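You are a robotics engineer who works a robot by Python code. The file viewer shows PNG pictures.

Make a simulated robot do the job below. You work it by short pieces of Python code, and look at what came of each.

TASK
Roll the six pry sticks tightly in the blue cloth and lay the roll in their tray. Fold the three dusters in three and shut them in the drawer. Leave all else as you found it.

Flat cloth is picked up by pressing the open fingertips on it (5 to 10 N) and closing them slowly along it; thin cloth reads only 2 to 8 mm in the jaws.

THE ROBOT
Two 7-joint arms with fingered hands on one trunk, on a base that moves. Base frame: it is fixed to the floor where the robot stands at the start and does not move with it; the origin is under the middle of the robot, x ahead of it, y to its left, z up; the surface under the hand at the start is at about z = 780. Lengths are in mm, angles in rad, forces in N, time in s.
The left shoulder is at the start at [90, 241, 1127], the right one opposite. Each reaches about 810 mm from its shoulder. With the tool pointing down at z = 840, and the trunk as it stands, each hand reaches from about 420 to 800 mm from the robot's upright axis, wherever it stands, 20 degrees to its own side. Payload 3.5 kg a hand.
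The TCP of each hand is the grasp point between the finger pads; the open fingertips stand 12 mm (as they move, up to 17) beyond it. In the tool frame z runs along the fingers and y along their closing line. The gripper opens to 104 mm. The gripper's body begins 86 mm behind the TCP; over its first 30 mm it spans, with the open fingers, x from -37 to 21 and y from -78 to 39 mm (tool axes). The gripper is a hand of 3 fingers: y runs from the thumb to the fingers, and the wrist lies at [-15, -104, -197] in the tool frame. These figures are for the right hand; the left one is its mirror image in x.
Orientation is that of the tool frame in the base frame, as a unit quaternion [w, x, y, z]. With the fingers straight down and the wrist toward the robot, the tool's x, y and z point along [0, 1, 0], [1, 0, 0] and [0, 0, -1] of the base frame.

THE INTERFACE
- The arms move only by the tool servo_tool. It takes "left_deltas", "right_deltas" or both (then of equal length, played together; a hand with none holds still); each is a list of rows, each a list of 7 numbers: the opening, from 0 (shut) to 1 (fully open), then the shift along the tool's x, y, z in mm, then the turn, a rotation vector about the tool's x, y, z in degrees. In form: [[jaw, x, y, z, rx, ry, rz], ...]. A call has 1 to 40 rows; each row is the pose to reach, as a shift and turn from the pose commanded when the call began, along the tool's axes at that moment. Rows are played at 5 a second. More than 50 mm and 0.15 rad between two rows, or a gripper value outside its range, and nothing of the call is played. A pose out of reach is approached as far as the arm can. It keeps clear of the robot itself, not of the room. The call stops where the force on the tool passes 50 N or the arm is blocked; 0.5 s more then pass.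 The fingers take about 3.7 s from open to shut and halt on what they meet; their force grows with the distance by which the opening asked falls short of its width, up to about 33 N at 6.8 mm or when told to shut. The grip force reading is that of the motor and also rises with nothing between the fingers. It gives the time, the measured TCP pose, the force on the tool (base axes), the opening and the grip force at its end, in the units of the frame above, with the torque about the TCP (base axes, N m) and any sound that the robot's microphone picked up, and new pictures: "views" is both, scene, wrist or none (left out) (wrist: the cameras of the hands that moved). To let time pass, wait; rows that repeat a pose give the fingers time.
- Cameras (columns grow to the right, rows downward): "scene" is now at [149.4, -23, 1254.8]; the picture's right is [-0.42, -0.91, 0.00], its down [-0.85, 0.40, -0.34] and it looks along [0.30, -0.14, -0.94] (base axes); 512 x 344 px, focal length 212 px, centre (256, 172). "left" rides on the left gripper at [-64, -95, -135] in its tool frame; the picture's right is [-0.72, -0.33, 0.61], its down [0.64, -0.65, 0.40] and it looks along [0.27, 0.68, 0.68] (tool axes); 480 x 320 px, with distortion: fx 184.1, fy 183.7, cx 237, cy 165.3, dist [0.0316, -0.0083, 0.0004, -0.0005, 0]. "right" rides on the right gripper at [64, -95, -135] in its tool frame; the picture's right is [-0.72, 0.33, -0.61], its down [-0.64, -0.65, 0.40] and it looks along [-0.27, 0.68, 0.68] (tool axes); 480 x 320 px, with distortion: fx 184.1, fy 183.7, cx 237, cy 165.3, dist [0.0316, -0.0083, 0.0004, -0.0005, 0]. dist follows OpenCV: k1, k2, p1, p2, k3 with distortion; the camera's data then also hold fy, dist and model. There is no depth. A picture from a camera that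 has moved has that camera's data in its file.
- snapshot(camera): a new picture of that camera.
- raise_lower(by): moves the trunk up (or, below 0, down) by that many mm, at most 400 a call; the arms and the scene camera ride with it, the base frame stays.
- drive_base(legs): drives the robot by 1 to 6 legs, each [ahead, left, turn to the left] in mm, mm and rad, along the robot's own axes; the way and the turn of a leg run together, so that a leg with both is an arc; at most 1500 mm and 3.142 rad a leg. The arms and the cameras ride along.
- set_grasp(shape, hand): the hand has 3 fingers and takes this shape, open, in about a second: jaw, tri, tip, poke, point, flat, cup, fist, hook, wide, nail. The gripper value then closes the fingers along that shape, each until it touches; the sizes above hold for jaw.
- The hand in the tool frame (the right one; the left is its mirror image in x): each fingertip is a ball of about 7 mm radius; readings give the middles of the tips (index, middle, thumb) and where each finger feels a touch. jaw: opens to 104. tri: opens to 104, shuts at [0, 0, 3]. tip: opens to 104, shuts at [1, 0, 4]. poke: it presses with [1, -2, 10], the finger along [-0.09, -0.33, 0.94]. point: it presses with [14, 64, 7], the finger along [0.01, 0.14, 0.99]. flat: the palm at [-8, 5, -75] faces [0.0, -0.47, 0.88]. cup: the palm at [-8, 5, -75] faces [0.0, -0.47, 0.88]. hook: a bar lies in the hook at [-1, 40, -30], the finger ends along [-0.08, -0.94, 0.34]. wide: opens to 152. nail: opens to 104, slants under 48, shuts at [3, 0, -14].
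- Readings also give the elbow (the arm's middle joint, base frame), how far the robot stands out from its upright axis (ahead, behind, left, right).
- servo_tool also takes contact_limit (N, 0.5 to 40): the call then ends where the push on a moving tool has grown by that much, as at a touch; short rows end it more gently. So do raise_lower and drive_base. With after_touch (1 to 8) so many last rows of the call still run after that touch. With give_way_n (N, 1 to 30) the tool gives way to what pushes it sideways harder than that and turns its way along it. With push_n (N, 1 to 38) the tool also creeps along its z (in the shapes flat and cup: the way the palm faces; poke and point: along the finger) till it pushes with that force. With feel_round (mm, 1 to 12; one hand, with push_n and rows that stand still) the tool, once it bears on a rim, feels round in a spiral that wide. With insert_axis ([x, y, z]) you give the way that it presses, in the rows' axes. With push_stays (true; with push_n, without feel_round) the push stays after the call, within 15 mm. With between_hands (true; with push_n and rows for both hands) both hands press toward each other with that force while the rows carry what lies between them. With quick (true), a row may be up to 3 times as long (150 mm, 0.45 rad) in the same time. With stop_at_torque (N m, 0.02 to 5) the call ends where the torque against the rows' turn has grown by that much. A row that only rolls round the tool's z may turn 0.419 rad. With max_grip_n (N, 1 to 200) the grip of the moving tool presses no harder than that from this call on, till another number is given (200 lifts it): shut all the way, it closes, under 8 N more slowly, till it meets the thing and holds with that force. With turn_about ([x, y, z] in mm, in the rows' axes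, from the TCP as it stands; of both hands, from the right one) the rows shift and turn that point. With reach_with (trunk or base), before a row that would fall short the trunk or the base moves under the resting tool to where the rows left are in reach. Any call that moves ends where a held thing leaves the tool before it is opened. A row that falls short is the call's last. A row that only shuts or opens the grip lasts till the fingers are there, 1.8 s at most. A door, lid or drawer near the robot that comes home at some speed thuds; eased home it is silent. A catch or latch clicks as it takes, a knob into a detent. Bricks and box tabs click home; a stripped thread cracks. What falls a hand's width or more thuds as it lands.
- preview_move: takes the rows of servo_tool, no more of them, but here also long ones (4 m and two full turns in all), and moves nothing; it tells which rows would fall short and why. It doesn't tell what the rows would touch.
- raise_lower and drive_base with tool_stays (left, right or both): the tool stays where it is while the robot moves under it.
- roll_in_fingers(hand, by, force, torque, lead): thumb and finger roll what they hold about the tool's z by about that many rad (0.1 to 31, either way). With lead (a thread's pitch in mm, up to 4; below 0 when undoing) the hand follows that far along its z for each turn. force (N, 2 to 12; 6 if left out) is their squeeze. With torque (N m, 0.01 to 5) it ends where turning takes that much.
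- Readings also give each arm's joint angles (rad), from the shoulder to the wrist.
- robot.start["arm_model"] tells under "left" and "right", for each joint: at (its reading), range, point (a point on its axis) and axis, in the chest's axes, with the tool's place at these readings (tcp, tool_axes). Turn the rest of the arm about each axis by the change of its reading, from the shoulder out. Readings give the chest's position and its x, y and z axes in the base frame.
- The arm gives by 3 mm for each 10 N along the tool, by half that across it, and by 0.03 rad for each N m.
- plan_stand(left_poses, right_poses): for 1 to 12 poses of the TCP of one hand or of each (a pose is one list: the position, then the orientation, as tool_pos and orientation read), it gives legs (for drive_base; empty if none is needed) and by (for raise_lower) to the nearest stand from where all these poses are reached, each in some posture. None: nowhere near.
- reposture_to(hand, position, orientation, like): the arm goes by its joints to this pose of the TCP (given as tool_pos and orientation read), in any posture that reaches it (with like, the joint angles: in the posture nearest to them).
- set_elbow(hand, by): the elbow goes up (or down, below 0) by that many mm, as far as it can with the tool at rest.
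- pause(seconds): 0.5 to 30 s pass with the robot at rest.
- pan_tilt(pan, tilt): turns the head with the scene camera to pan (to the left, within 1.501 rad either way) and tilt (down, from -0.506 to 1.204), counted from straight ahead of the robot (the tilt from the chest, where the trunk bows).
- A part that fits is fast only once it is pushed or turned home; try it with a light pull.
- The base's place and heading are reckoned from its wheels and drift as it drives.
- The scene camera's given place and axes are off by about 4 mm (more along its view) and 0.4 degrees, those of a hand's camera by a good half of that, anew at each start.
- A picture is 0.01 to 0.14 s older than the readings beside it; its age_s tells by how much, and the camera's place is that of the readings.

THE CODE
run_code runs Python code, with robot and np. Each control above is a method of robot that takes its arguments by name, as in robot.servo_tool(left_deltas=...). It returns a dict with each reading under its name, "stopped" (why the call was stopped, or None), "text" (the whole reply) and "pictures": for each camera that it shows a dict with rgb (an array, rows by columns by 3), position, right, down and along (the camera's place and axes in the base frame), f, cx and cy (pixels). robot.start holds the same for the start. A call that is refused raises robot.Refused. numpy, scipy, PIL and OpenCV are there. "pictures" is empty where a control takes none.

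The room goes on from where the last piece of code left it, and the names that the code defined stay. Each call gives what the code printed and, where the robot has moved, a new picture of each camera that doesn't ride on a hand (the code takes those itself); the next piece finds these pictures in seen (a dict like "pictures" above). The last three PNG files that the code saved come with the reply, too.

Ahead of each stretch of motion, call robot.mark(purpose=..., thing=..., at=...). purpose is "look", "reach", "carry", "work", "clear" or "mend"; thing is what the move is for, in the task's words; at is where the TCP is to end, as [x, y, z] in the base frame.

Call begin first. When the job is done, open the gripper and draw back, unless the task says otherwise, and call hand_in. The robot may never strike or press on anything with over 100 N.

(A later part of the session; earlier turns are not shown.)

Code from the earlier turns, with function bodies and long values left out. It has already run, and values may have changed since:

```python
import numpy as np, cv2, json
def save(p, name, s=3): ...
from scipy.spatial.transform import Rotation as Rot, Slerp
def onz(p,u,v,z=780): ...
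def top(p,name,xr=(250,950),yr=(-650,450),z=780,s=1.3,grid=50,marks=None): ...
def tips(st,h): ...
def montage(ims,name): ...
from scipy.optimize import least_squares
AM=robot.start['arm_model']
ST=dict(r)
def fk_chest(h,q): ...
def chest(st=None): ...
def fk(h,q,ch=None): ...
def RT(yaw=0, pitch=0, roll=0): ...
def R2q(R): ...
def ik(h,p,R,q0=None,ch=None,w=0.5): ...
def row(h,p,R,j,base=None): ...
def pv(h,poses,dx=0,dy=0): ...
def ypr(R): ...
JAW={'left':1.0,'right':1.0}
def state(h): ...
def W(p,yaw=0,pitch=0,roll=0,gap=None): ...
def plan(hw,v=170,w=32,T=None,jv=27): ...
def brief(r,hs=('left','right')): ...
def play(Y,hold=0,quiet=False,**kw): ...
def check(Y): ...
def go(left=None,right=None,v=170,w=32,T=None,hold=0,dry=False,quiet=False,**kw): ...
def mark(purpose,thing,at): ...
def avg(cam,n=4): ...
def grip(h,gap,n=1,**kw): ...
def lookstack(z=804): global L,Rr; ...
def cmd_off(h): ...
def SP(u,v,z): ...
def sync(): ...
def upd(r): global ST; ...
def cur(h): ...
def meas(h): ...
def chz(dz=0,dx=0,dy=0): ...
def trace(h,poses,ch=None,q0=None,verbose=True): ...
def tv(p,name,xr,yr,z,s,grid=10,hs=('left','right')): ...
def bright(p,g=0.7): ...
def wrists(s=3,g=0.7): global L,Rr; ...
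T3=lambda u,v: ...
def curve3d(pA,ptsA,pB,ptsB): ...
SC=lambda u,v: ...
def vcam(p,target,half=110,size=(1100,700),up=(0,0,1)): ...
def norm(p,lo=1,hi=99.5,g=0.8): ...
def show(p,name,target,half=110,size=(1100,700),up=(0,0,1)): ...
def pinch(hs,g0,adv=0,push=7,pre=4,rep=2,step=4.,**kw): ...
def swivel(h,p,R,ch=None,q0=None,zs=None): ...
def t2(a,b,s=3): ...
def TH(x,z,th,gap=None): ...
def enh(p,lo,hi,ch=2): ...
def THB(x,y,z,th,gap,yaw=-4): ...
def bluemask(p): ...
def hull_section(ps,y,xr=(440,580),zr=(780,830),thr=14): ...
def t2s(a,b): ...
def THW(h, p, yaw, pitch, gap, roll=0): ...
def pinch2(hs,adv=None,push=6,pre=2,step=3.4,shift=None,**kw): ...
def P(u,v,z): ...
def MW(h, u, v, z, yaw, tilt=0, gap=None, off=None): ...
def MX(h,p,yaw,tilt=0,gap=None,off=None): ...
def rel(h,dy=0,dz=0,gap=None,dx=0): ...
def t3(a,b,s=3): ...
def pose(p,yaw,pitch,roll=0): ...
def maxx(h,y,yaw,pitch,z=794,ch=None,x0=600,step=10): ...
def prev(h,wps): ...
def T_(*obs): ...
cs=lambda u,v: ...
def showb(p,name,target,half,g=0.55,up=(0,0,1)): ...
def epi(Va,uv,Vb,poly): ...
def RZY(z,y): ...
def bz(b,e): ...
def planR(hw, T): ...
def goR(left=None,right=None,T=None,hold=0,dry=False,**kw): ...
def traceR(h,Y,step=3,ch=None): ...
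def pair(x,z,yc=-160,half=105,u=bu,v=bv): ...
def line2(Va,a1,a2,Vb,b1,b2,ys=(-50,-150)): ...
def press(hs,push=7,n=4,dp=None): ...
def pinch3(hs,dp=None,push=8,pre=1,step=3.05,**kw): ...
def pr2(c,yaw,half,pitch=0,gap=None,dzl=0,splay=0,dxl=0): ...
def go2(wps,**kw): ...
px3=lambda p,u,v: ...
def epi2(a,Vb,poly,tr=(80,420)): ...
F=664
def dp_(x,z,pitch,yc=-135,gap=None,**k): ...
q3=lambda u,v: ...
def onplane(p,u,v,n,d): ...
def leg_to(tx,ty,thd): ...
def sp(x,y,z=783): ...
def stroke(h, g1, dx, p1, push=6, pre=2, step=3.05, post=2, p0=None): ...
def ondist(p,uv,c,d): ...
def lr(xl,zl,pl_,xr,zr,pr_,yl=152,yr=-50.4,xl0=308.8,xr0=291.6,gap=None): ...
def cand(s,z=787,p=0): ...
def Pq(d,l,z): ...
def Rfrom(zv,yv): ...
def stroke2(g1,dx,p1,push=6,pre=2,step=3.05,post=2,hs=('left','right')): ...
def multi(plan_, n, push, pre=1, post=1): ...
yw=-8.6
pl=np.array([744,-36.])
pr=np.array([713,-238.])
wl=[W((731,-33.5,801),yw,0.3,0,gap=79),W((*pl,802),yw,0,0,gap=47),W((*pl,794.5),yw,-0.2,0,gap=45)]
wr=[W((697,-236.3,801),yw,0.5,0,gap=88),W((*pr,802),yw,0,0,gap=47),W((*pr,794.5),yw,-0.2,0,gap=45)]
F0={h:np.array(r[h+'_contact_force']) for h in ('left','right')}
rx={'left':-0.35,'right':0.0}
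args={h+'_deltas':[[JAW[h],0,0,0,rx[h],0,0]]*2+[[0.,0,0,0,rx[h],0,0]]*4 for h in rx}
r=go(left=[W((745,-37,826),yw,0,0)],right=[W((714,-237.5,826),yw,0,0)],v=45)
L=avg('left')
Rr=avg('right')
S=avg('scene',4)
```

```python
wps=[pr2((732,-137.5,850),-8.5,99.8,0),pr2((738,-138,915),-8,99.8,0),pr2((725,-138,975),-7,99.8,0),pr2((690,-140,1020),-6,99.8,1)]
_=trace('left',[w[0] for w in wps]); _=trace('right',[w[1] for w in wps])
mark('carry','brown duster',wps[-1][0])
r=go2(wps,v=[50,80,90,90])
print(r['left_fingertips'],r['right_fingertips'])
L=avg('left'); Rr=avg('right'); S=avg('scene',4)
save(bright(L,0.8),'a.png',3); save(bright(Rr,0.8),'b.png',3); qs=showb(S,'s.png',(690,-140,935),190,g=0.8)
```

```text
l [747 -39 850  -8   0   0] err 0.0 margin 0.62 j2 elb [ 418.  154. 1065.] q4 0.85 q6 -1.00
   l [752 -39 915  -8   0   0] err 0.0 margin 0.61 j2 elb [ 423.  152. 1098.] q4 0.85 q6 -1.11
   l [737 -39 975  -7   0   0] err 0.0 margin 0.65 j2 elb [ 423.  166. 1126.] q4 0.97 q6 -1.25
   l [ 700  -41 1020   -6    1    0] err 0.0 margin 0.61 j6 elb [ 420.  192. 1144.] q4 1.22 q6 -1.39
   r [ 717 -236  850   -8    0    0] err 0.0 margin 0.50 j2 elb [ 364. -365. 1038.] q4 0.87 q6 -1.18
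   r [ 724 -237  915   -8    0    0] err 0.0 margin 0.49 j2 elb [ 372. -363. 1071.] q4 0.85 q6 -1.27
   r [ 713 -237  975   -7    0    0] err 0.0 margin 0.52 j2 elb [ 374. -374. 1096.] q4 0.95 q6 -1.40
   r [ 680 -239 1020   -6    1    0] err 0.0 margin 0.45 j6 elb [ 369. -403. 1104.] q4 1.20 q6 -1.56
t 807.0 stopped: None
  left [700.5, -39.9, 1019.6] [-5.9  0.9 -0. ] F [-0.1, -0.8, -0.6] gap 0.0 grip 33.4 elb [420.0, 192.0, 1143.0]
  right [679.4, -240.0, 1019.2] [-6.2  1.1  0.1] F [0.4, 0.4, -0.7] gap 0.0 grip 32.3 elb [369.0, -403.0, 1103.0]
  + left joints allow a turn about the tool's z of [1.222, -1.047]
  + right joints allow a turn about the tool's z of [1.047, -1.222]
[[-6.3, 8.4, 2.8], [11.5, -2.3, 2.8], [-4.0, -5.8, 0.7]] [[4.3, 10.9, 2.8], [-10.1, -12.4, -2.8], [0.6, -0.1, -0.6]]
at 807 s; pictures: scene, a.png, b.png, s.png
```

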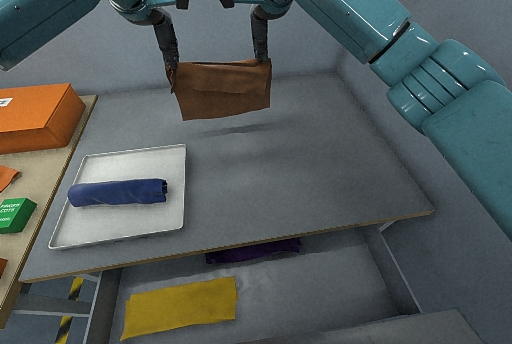

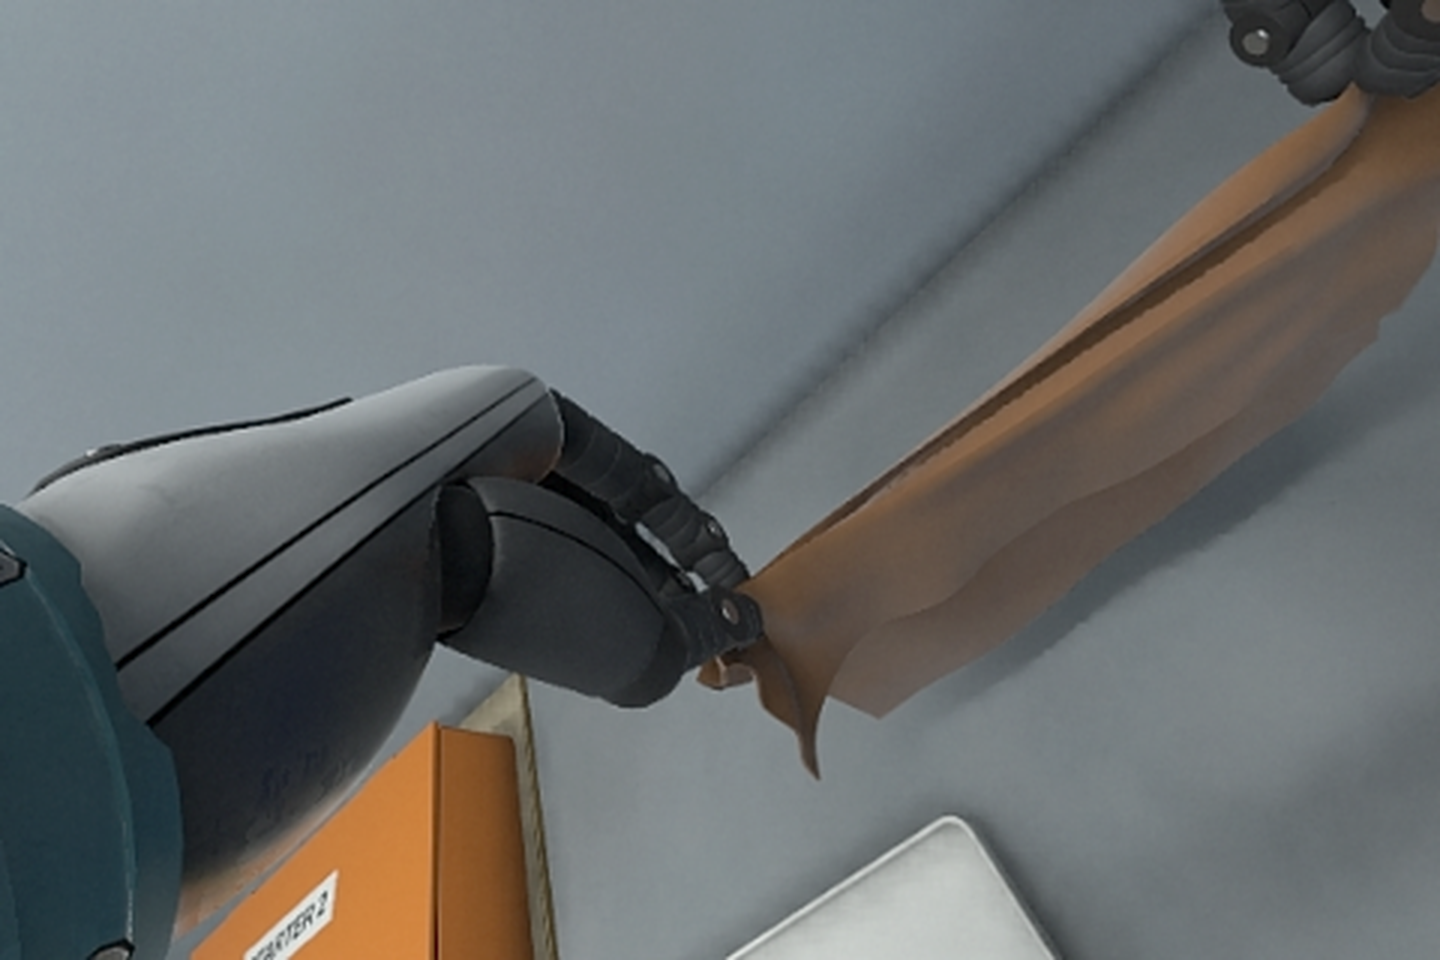

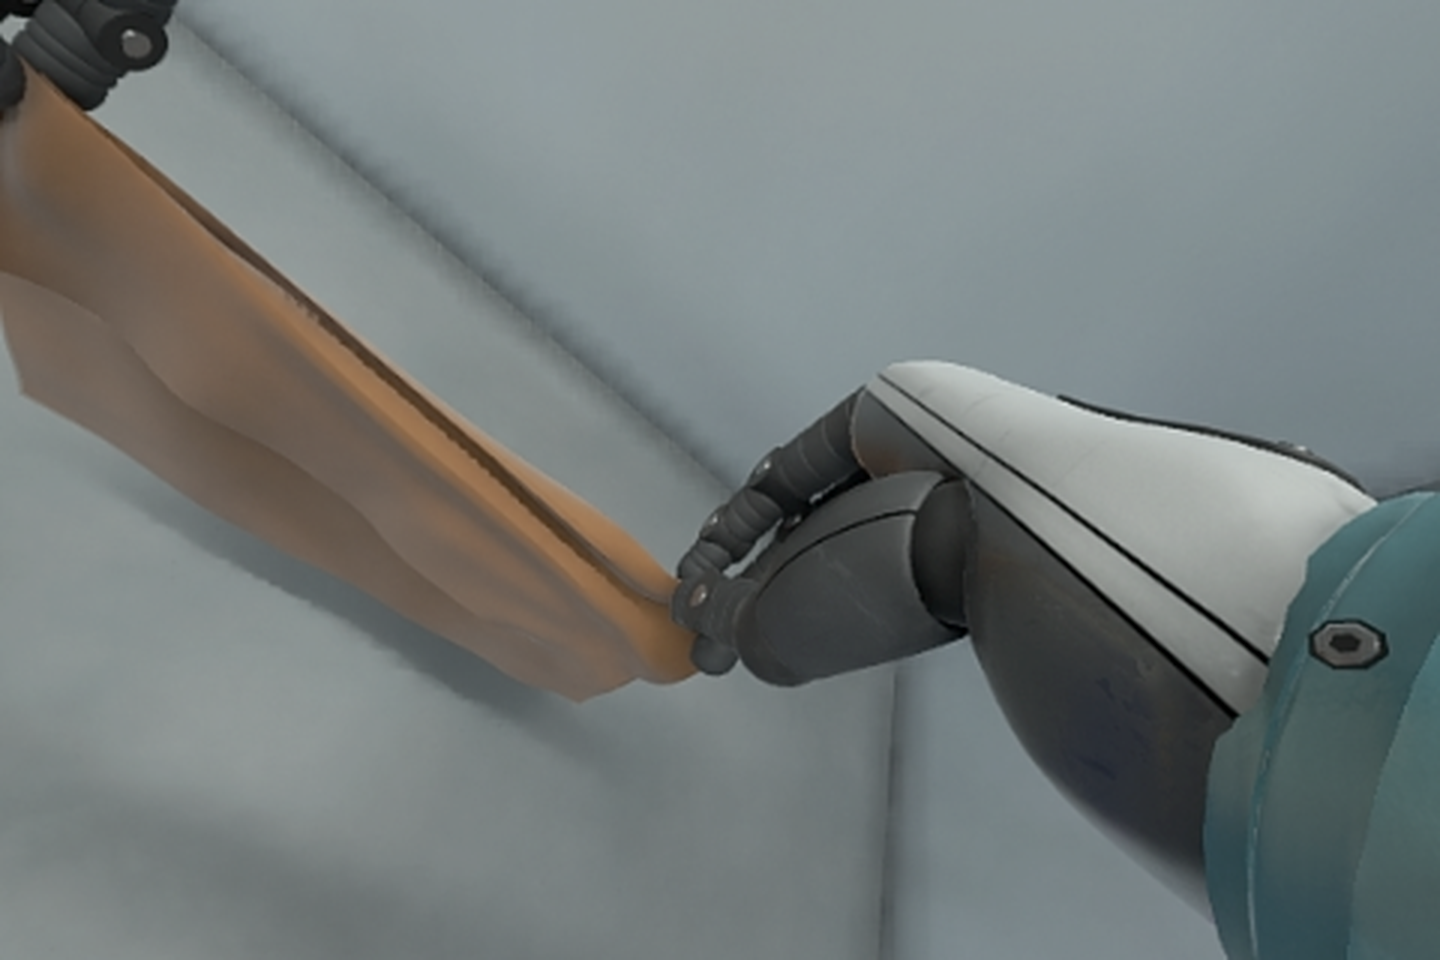

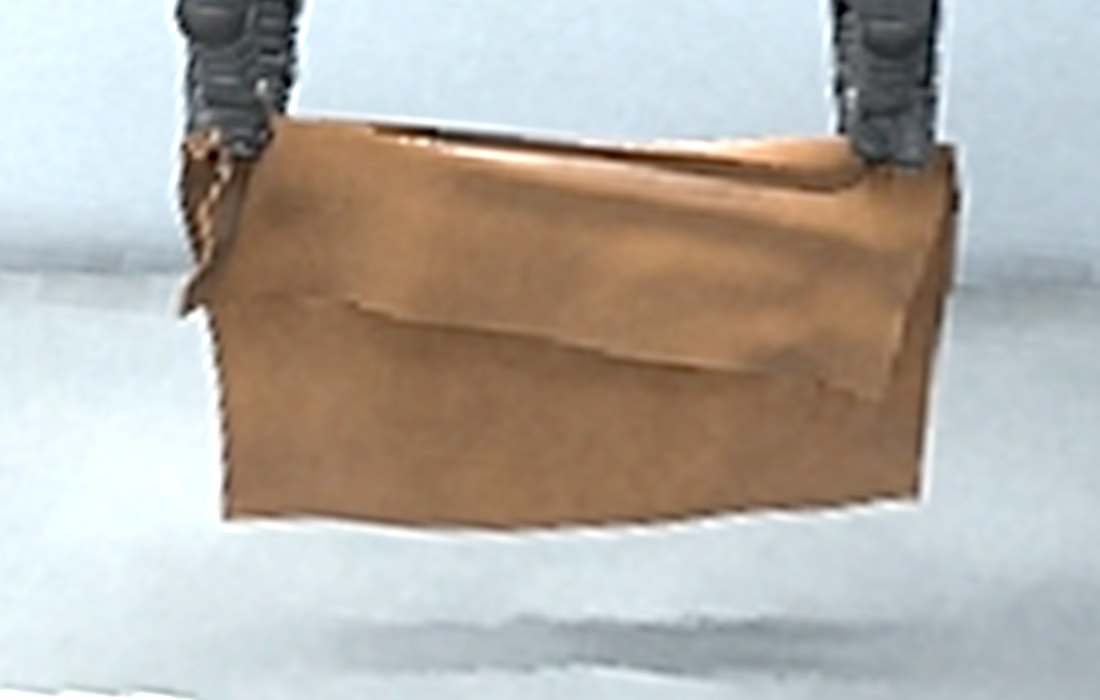

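```python
print('flapL',T_(px3(L,819,779),(qs,(181,317))),'longL',T_(px3(L,880,718),(qs,(224,519))),T_(px3(L,880,718),px3(Rr,22,392)))
print('flapR',T_(px3(Rr,580,702),(qs,(880,400))),'longR',T_(px3(Rr,580,702),(qs,(919,497))),T_(px3(L,1377,340),(qs,(919,497))),T_(px3(L,1377,340),(qs,(880,400))))
fl=[(181,317),(230,300),(340,300),(400,318),(500,330),(600,350),(700,370),(800,375),(880,400)]
lo=[(224,519),(350,522),(500,533),(650,525),(800,510),(919,497)]
for a in [(875,630),(950,595),(1050,515),(1150,470),(1230,420)]: print('flap',epi2((L,q3(*a)),qs,fl))
for a in [(1000,640),(1120,550),(1290,415)]: print('long',epi2((L,q3(*a)),qs,lo))
for a in [(800,540),(1000,385),(1200,200)]: print('crest',epi2((L,q3(*a)),qs,[(275,115),(450,125),(650,143),(840,140)]))
showb(S,'s.png',(700,-40,975),70,g=0.7); showb(L,'a.png',(700,-30,985),60,g=0.6); showb(Rr,'b.png',(680,-245,975),60,g=0.6)
```

```text
flapL (array([661.6, -19.2, 971.2]), [1.9, 1.9]) longL (array([707. , -16.6, 852.7]), [1.6, 1.6]) (array([706.8, -14.2, 849.9]), [1.4, 1.4])
flapR (array([ 671.8, -253.7,  922.8]), [1.2, 1.2]) longR (array([ 693.8, -278.3,  862.1]), [0.1, 0.1]) (array([ 694.6, -277.9,  860.8]), [0.8, 0.8]) (array([ 678.9, -250.3,  913.5]), [5.6, 5.6])
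flap (array([695. , -59.7, 954.8]), 0.0)
flap (array([688.2, -88.4, 951.1]), 0.2)
flap (array([ 691.5, -133.3,  939.9]), 0.3)
flap (array([ 682.2, -164.7,  937.5]), 0.3)
flap (array([ 680.6, -193.3,  931. ]), 0.1)
long (array([699.6, -87.6, 851.5]), 0.2)
long (array([ 697.6, -155.7,  849.3]), 0.3)
long (array([ 693.9, -237.9,  858.1]), 0.2)
crest (array([ 699.2,  -70.4, 1020.6]), 0.3)
crest (array([ 694. , -139.2, 1015.7]), 0.0)
crest (array([ 698.1, -205.6, 1009.2]), 0.1)
at 807 s; pictures: s.png, a.png, b.png
```

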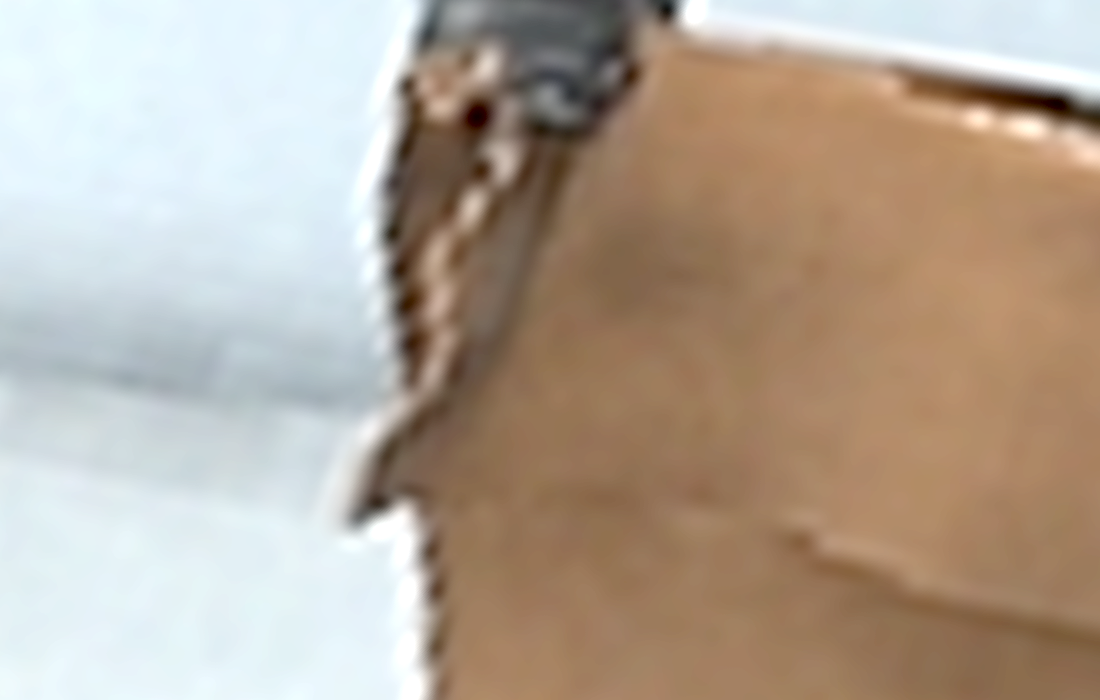

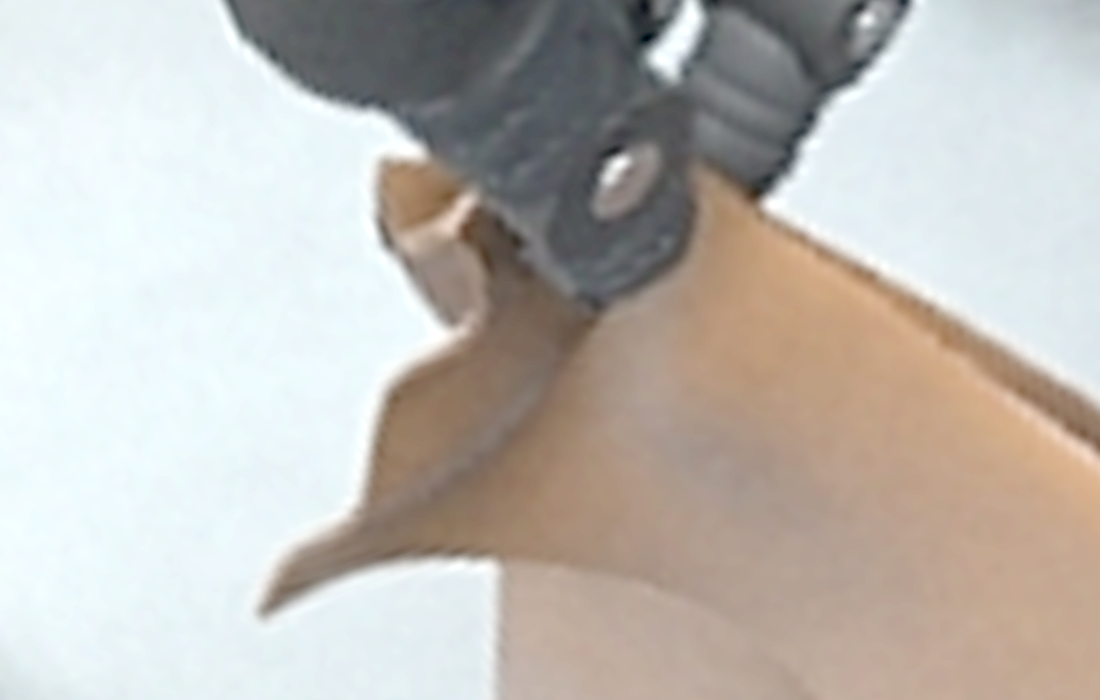

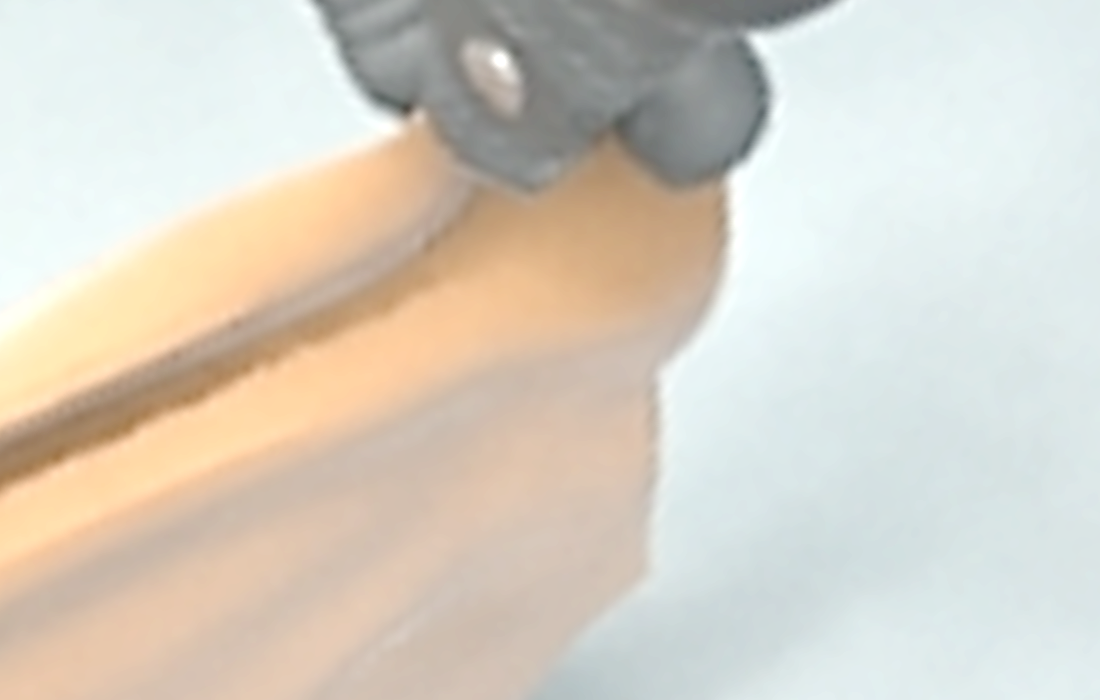

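```python
HH=99.8
wps=[pr2((625,-138,1017),-4.5,HH,3),pr2((550,-136,1012),-2.5,HH,7)]
_=trace('left',[w[0] for w in wps]); _=trace('right',[w[1] for w in wps])
mark('carry','brown duster',(310,-20,1012))
r=go2(wps,v=110)
lg=leg_to(-242,-28,-10); print(lg)
r=upd(robot.drive_base(legs=[lg])); brief(r); print(r['robot x, y, heading'],r['left_fingertips'],r['right_fingertips'])
S=avg('scene',4); top(S,'s.png',(50,450),(-520,300),751,1.4,50); top(S,'a.png',(100,450),(-520,300),668,1.4,50)
```

```text
l [ 633  -39 1017   -4    3    0] err 0.0 margin 0.47 j6 elb [ 411.  233. 1135.] q4 1.64 q6 -1.54
   l [ 554  -36 1012   -2    7    0] err 0.0 margin 0.29 j6 elb [ 403.  255. 1129.] q4 2.04 q6 -1.72
   r [ 617 -237 1017   -4    3    0] err 0.0 margin 0.31 j6 elb [ 354. -443. 1080.] q4 1.61 q6 -1.70
   r [ 546 -236 1012   -2    7    0] err 0.0 margin 0.19 j6 elb [ 334. -475. 1059.] q4 2.01 q6 -1.82
t 809.2 stopped: None
  left [554.2, -36.3, 1011.5] [-2.3  6.9 -0.3] F [0.2, -0.8, -0.3] gap 0.0 grip 32.9 elb [403.0, 257.0, 1135.0]
  right [544.8, -237.1, 1011.8] [-2.3  6.7 -0.1] F [1.0, 0.4, 0.3] gap 0.0 grip 32.8 elb [334.0, -477.0, 1060.0]
  + left joints allow a turn about the tool's z of [3.84, -2.269]
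  + right joints allow a turn about the tool's z of [2.443, -3.491]
[-251.8571979737486, 23.53635881948364, -0.08153292519943295]
t 811.3 stopped: None
  left [320.8, -24.5, 1011.8] [-7.1  6.9 -0.1] F [-0.6, -0.7, -0.4] gap 0.0 grip 33.3 elb [194.0, 280.0, 1135.0]
  right [294.0, -223.3, 1012.3] [-7.1  6.8 -0.1] F [0.4, 0.1, 0.4] gap 0.0 grip 32.9 elb [64.0, -445.0, 1060.0]
[-228.1, -25.3, -0.183] [[-6.3, 8.4, 2.8], [11.5, -2.3, 2.8], [-4.0, -5.8, 0.7]] [[4.3, 10.9, 2.8], [-10.1, -12.4, -2.8], [0.6, -0.1, -0.6]]
at 811 s; pictures: scene, s.png, a.png
```

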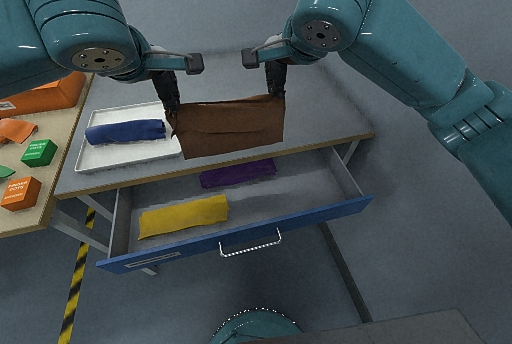

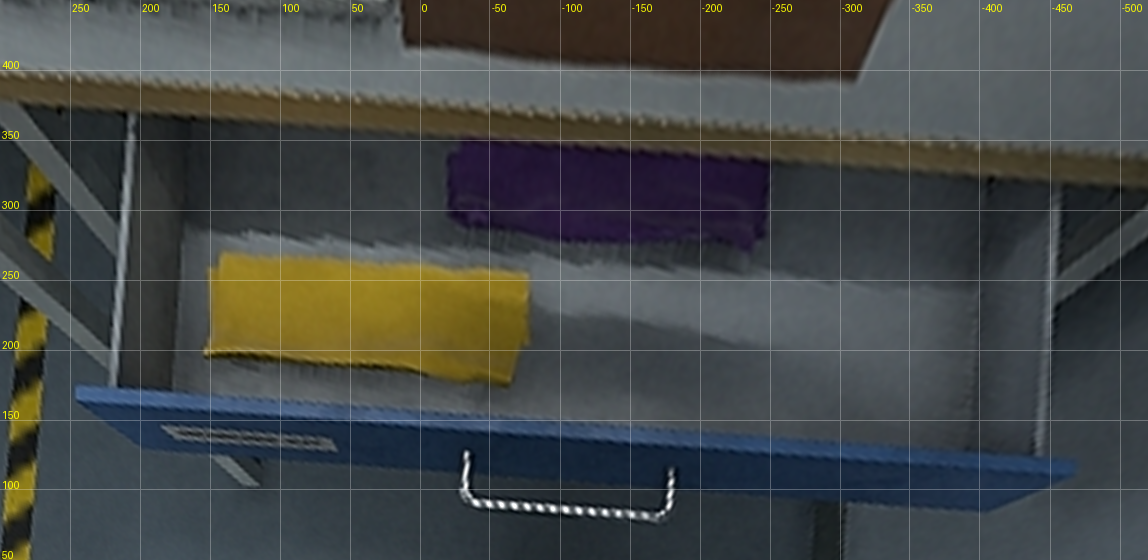

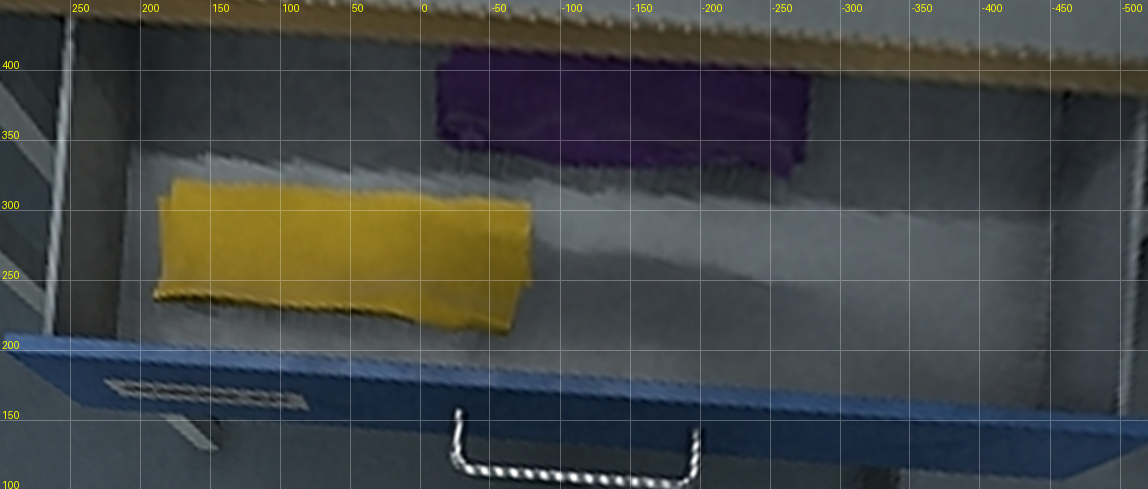

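```python
kb=dict(yl=-119,yr=-318.5,xl0=250,xr0=250)
def lb(*a,**k):
    wl_,wr_=lr(*a,**kb,**k); wl_[3]=wr_[3]=-3.0; return wl_,wr_
wps=[lb(268,275,7,256,272,7),lb(217,186,8,213,180,8),lb(225,162,10,221,156,10),lb(262,124,20,255,126,18),lb(297,90,32,285,102,24)]
wps[0][0][1]+=22; wps[0][1][1]+=22
_=trace('left',[w[0] for w in wps]); _=trace('right',[w[1] for w in wps])
print([round(float(np.linalg.norm(a[:3]-b[:3])),1) for a,b in wps])
Y=go2(wps,v=[120,100,55,60,60],w=25,dry=True)
```

```text
l [268 -98 939  -3   7   0] err 0.0 margin 0.17 j6 elb [ 206.  194. 1098.] q4 2.01 q6 -1.84
   l [ 217 -116  850   -3    8    0] err 0.0 margin 0.14 j6 elb [ 195.  164. 1043.] q4 2.04 q6 -1.87
   l [ 225 -117  826   -3   10    0] err 0.0 margin 0.19 j6 elb [ 192.  164. 1033.] q4 2.00 q6 -1.82
   l [ 262 -120  788   -3   20    0] err 0.0 margin 0.27 j6 elb [ 185.  157. 1017.] q4 1.85 q6 -1.74
   l [ 297 -123  754   -3   32    0] err 0.0 margin 0.31 j6 elb [173. 141. 995.] q4 1.64 q6 -1.69
   r [ 256 -297  936   -3    7    0] err 0.0 margin 0.30 j4 elb [ -26. -520. 1026.] q4 2.22 q6 -1.53
   r [ 213 -315  844   -3    8    0] err 0.0 margin 0.19 j4 elb [ -92. -542. 1002.] q4 2.32 q6 -1.30
   r [ 221 -316  820   -3   10    0] err 0.0 margin 0.24 j4 elb [ -96. -539.  991.] q4 2.27 q6 -1.23
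   r [ 255 -319  790   -3   18    0] err 0.0 margin 0.38 j4 elb [ -99. -526.  968.] q4 2.13 q6 -1.05
   r [ 285 -321  766   -3   24    0] err 0.0 margin 0.54 j4 elb [ -97. -511.  947.] q4 1.98 q6 -0.91
[198.9, 199.3, 199.3, 199.1, 199.2]
22 rows every row is in reach
left fingertips at the last pose, as now bent (base frame): [[305.0, -130.0, 756.0], [297.0, -112.0, 751.0], [292.0, -127.0, 751.0]]
right fingertips at the last pose, as now bent (base frame): [[296.0, -318.0, 768.0], [272.0, -331.0, 764.0], [285.0, -320.0, 766.0]]
at 814 s; pictures: scene
```

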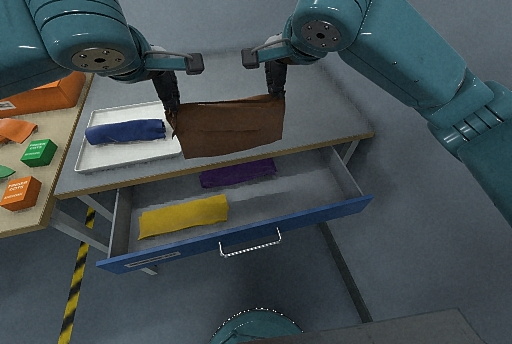

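```python
def swq(h,x,dz,q0=None):
    rg=np.array(AM[h]['range']); q=np.array(ST[h+'_joint angles'] if q0 is None else q0); p=np.array(x[:3]); R=RT(*x[3:6])
    q,e,el=ik(h,p,R,q,None)
    def f(y):
        a,B,J=fk(h,y,None); return np.r_[a-p,300*Rot.from_matrix(B@R.T).as_rotvec(),0.3*(J[3][2]-el[2]-dz)]
    return least_squares(f,q,bounds=(rg[:,0]+.01,rg[:,1]-.01)).x
first=lb(280,245,10,270,242,10); first[0][1]+=25; first[1][1]+=25
rest=[lb(217,186,8,213,180,8),lb(225,162,10,221,156,10),lb(262,124,20,255,126,18),lb(297,90,32,285,102,24),lb(280,62,30,255,70,22),lb(228,20,5,205,22,4),lb(222,60,8,203,60,8)]
q1=trace('right',[first[1]])
for dz in (-70,-100,-130):
    print(dz); q=swq('right',first[1],dz,q1); _=trace('right',[first[1]]+[w[1] for w in rest],q0=q)
```

```text
r [ 270 -295  906   -3   10    0] err 0.0 margin 0.32 j4 elb [ -32. -519. 1013.] q4 2.19 q6 -1.42
-70
   r [ 270 -295  906   -3   10    0] err 0.0 margin 0.32 j4 elb [ -38. -476.  943.] q4 2.19 q6 -1.58
   r [ 213 -315  844   -3    8    0] err 0.0 margin 0.19 j4 elb [-111. -505.  934.] q4 2.32 q6 -1.43
   r [ 221 -316  820   -3   10    0] err 0.0 margin 0.24 j4 elb [-122. -501.  926.] q4 2.27 q6 -1.32
   r [ 255 -319  790   -3   18    0] err 0.0 margin 0.38 j4 elb [-131. -487.  909.] q4 2.13 q6 -1.08
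   r [ 285 -321  766   -3   24    0] err 0.0 margin 0.54 j4 elb [-132. -470.  893.] q4 1.98 q6 -0.88
   r [ 255 -319  734   -3   22    0] err 0.0 margin 0.52 j4 elb [-156. -468.  888.] q4 1.99 q6 -0.85
   r [ 205 -315  686   -3    4    0] err 0.0 margin 0.54 j4 elb [-148. -475.  895.] q4 1.97 q6 -1.05
   r [ 203 -315  724   -3    8    0] err 0.0 margin 0.41 j4 elb [-156. -486.  903.] q4 2.11 q6 -1.09
-100
   r [ 270 -295  906   -3   10    0] err 0.0 margin 0.32 j4 elb [ -40. -445.  913.] q4 2.19 q6 -1.65
   r [ 213 -315  844   -3    8    0] err 0.0 margin 0.19 j4 elb [-119. -470.  896.] q4 2.32 q6 -1.50
   r [ 221 -316  820   -3   10    0] err 0.0 margin 0.24 j4 elb [-133. -467.  890.] q4 2.27 q6 -1.38
   r [ 255 -319  790   -3   18    0] err 0.0 margin 0.38 j4 elb [-146. -453.  878.] q4 2.13 q6 -1.10
   r [ 285 -321  766   -3   24    0] err 0.0 margin 0.54 j4 elb [-146. -436.  867.] q4 1.98 q6 -0.88
   r [ 255 -319  734   -3   22    0] err 0.0 margin 0.52 j4 elb [-174. -434.  863.] q4 1.99 q6 -0.84
   r [ 205 -315  686   -3    4    0] err 0.0 margin 0.54 j4 elb [-167. -443.  869.] q4 1.97 q6 -1.08
   r [ 203 -315  724   -3    8    0] err 0.0 margin 0.41 j4 elb [-175. -451.  874.] q4 2.11 q6 -1.12
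-130
   r [ 270 -295  906   -3   10    0] err 0.0 margin 0.29 j6 elb [ -40. -398.  883.] q4 2.19 q6 -1.72
   r [ 213 -315  844   -3    8    0] err 0.0 margin 0.19 j4 elb [-124. -415.  859.] q4 2.32 q6 -1.58
   r [ 221 -316  820   -3   10    0] err 0.0 margin 0.24 j4 elb [-141. -412.  854.] q4 2.27 q6 -1.44
   r [ 255 -319  790   -3   18    0] err 0.0 margin 0.38 j4 elb [-157. -401.  847.] q4 2.13 q6 -1.13
   r [ 285 -321  766   -3   24    0] err 0.0 margin 0.54 j4 elb [-157. -388.  842.] q4 1.98 q6 -0.88
   r [ 255 -319  734   -3   22    0] err 0.0 margin 0.52 j4 elb [-187. -385.  839.] q4 1.99 q6 -0.83
   r [ 205 -315  686   -3    4    0] err 0.0 margin 0.54 j4 elb [-183. -393.  842.] q4 1.97 q6 -1.11
   r [ 203 -315  724   -3    8    0] err 0.0 margin 0.41 j4 elb [-191. -398.  845.] q4 2.11 q6 -1.15
at 814 s; pictures: none, as the robot has not moved
```

```python
first=(W((290,-58,F+250),-4.5,10,0),W((274,-256.7,F+248),-4.5,10,0))
_=trace('right',[first[1]])
mark('carry','brown duster',first[0])
r=go2([first],v=110)
r=upd(robot.set_elbow(hand='right',by=-100)); brief(r)
_=trace('right',[w[1] for w in rest]); _=trace('left',[w[0] for w in rest])
```

```text
r [ 274 -257  912   -4   10    0] err 0.0 margin 0.34 j4 elb [   0. -492. 1007.] q4 2.18 q6 -1.55
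t 816.2 stopped: None
  left [290.3, -58.0, 913.9] [-4.4  9.9 -0.1] F [-0.2, -0.2, 0.1] gap 0.0 grip 33.1 elb [199.0, 244.0, 1081.0]
  right [275.1, -256.8, 912.8] [-4.4 10.  -0.2] F [0.8, 0.6, 0.3] gap 0.0 grip 32.9 elb [-0.0, -490.0, 1004.0]
  + left joints allow a turn about the tool's z of [4.363, -1.396]
  + right joints allow a turn about the tool's z of [1.745, -4.014]
t 817.5 stopped: None
  left [290.3, -58.3, 914.0] [-4.4  9.9 -0.1] F [-0.7, -0.2, -0.3] gap 0.0 grip 32.9 elb [200.0, 244.0, 1081.0]
  right [274.4, -257.3, 912.2] [-4.6  9.9  0.1] F [0.9, -0.2, 0.6] gap 0.0 grip 32.7 elb [-16.0, -410.0, 907.0]
   r [ 213 -315  844   -3    8    0] err 0.0 margin 0.19 j4 elb [-121. -463.  890.] q4 2.32 q6 -1.52
   r [ 221 -316  820   -3   10    0] err 0.0 margin 0.24 j4 elb [-135. -459.  884.] q4 2.27 q6 -1.39
   r [ 255 -319  790   -3   18    0] err 0.0 margin 0.38 j4 elb [-148. -446.  873.] q4 2.13 q6 -1.10
   r [ 285 -321  766   -3   24    0] err 0.0 margin 0.54 j4 elb [-148. -430.  862.] q4 1.98 q6 -0.88
   r [ 255 -319  734   -3   22    0] err 0.0 margin 0.52 j4 elb [-176. -427.  859.] q4 1.99 q6 -0.83
   r [ 205 -315  686   -3    4    0] err 0.0 margin 0.54 j4 elb [-170. -436.  864.] q4 1.97 q6 -1.08
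   r [ 203 -315  724   -3    8    0] err 0.0 margin 0.41 j4 elb [-178. -444.  869.] q4 2.11 q6 -1.12
   l [ 217 -116  850   -3    8    0] err 0.0 margin 0.12 j6 elb [ 192.  165. 1033.] q4 2.04 q6 -1.89
   l [ 225 -117  826   -3   10    0] err 0.0 margin 0.17 j6 elb [ 189.  166. 1024.] q4 2.00 q6 -1.84
   l [ 262 -120  788   -3   20    0] err 0.0 margin 0.26 j6 elb [ 182.  161. 1009.] q4 1.85 q6 -1.75
   l [ 297 -123  754   -3   32    0] err 0.0 margin 0.31 j6 elb [171. 145. 988.] q4 1.64 q6 -1.69
   l [ 280 -121  726   -3   30    0] err 0.0 margin 0.32 j6 elb [162. 142. 973.] q4 1.61 q6 -1.68
   l [ 228 -117  684   -3    5    0] err 0.0 margin 0.50 j6 elb [162. 161. 969.] q4 1.66 q6 -1.51
   l [ 222 -117  724   -3    8    0] err 0.0 margin 0.37 j6 elb [170. 162. 982.] q4 1.79 q6 -1.64
at 817 s; pictures: scene
```

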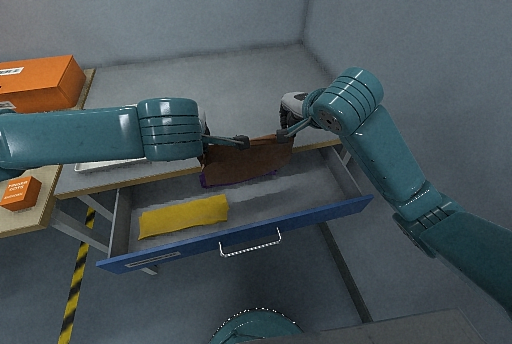

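```python
wps=[lb(222,205,8,216,200,8),lb(218,178,8,214,172,8),lb(228,159,10,224,153,10),lb(262,124,20,255,126,18),lb(297,90,32,285,102,24)]
mark('work','brown duster',wps[-1][0])
r=go2(wps,v=[85,50,50,60,60],w=25)
L=avg('left'); Rr=avg('right'); S=avg('scene',4)
qa=showb(L,'a.png',(280,-145,700),115,g=0.7); qb=showb(Rr,'b.png',(270,-295,700),115,g=0.7); qs=showb(S,'s.png',(270,-220,700),160,g=0.7)
```

```text
t 822.0 stopped: None
  left [296.8, -122.5, 754.3] [-3.1 32.  -0.1] F [-0.9, 0.0, 0.4] gap 0.0 grip 33.2 elb [170.0, 147.0, 987.0]
  right [285.2, -321.1, 766.5] [-2.9 23.9  0. ] F [1.2, -0.2, 0.7] gap 0.0 grip 33.5 elb [-148.0, -428.0, 862.0]
  + left joints allow a turn about the tool's z of [1.92, -1.396]
  + right joints allow a turn about the tool's z of [1.047, -4.712]
at 822 s; pictures: scene, a.png, b.png, s.png
```

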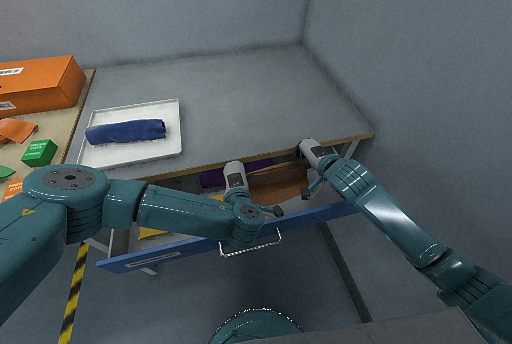

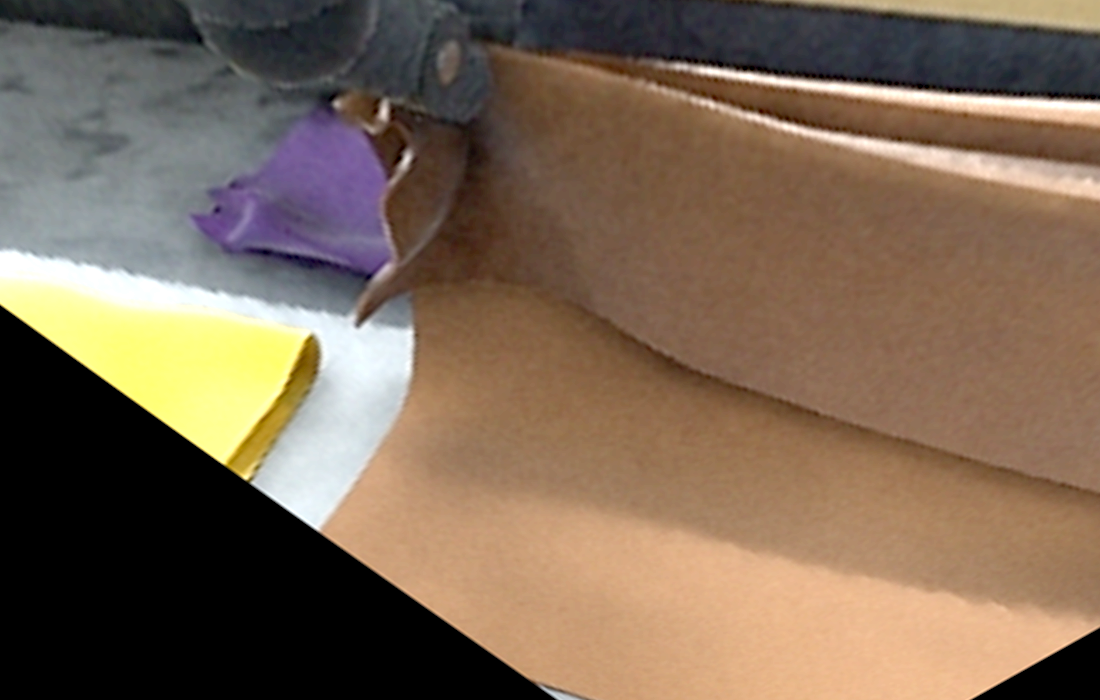

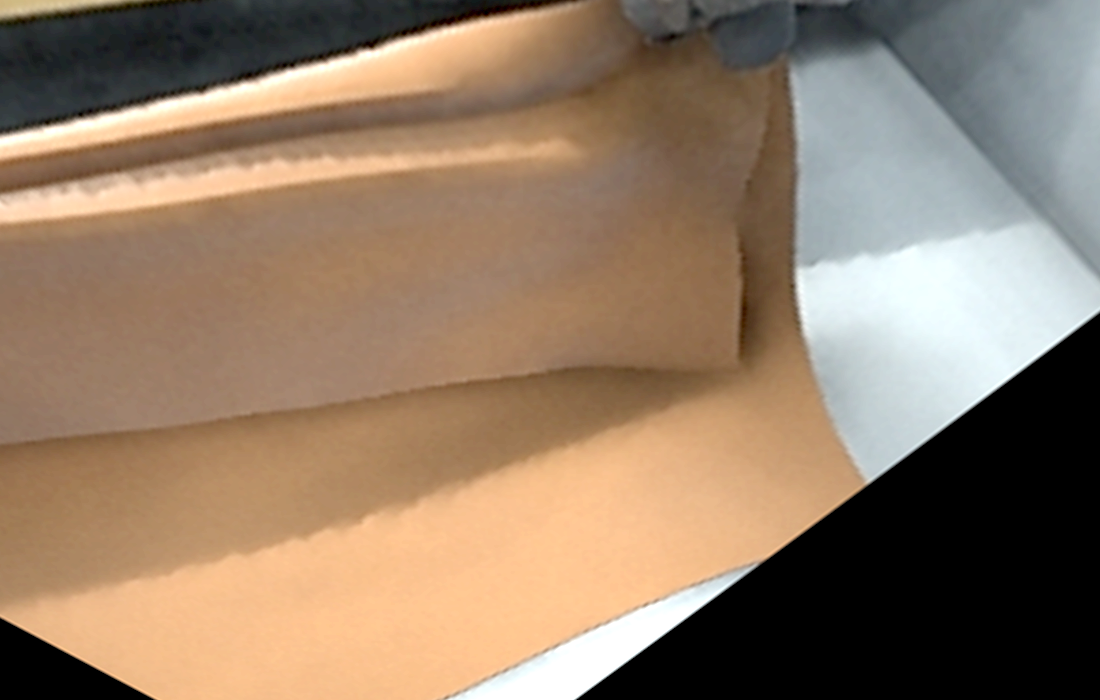

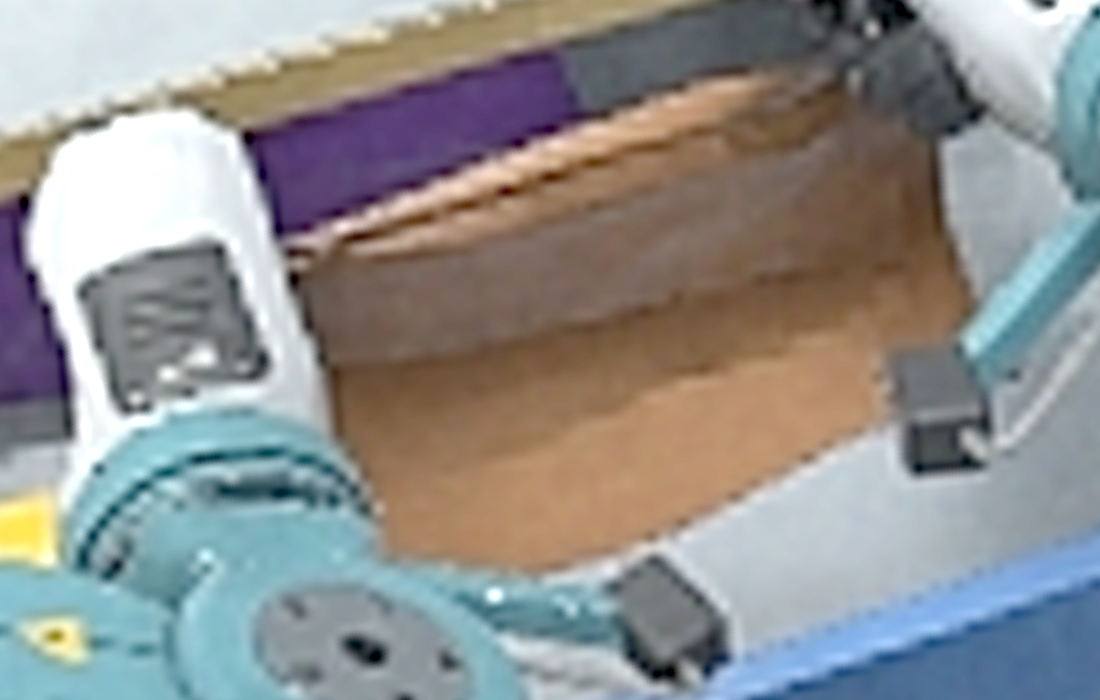

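```python
print('L',ondist(qa,(357,326),ST['left_tool_pos'],66),'R',ondist(qb,(740,368),ST['right_tool_pos'],97),T_((qb,(740,368)),(qs,(905,262))))
fls=[(330,368),(450,358),(560,325),(680,298),(780,272),(905,262)]
for a in [(500,283),(600,318),(700,372),(900,437),(1090,490)]: print('flapA',epi2((qa,a),qs,fls))
for a in [(10,442),(300,408),(580,367)]: print('flapB',epi2((qb,a),qs,fls))
print('bottom edge',[onz(qs,*a,665.5).round(0) for a in [(540,578),(680,530),(780,475),(885,425)]],[onz(qb,*a,665.5).round(0) for a in [(445,698),(640,605),(765,560)]],onz(qa,540,686,665.5).round(0))
```

```text
L [array([ 233., -128.,  740.]), array([285., -99., 694.])] R [array([ 196., -287.,  782.]), array([ 271., -344.,  673.])] (array([ 259.1, -334.4,  690.3]), [0.8, 0.8])
flapA (array([ 258.3, -141.5,  731.7]), 61.0)
flapA (array([ 283.4, -154.7,  707.7]), 14.8)
flapA (array([ 292.1, -176.1,  689.9]), 0.1)
flapA (array([ 286. , -219. ,  685.7]), 0.2)
flapA (array([ 282.6, -256.2,  682.7]), 0.1)
flapB (array([ 271.4, -194.4,  713.2]), 0.1)
flapB (array([ 278.2, -242.8,  693.1]), 0.1)
flapB (array([ 267.5, -300.9,  694.9]), 0.1)
bottom edge [array([ 220., -194.,  666.]), array([ 217., -238.,  666.]), array([ 221., -273.,  666.]), array([ 223., -310.,  665.])] [array([ 220., -255.,  666.]), array([ 225., -299.,  666.]), array([ 226., -328.,  666.])] [ 225. -156.  666.]
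at 822 s; pictures: none, as the robot has not moved
```

```python
def keep(pair,d=199.0):
    a,b=pair; v=a[:3]-b[:3]; dy=np.sqrt(d*d-v[0]**2-v[2]**2); m=(a[1]+b[1])/2; a[1]=m+dy/2; b[1]=m-dy/2; return a,b
wps=[keep(w) for w in [lb(304,76,36,295,91,33),lb(292,59,35,281,79,32),lb(269,44,28,254,61,26),lb(246,29,16,227,39,14),lb(232,20,8,209,21,6)]]
mark('work','brown duster',wps[-1][0])
r=go2(wps,v=42,w=20)
L=avg('left'); Rr=avg('right'); S=avg('scene',4)
qa=showb(L,'a.png',(255,-150,675),100,g=0.7); qb=showb(Rr,'b.png',(240,-290,675),100,g=0.7); top(bright(S,0.7),'s.png',(150,400),(-400,-40),672,3,20)
```

```text
t 826.0 stopped: None
  left [232.0, -117.6, 685.0] [-3.   8.1  0.1] F [-0.1, -1.0, 0.2] gap 0.0 grip 33.0 elb [154.0, 164.0, 955.0]
  right [209.1, -315.4, 685.4] [-3.1  6.2  0. ] F [1.0, 0.4, 0.5] gap 0.0 grip 33.1 elb [-174.0, -433.0, 862.0]
  + left joints allow a turn about the tool's z of [1.745, -1.745]
  + right joints allow a turn about the tool's z of [1.396, -4.014]
at 826 s; pictures: scene, a.png, b.png, s.png
```

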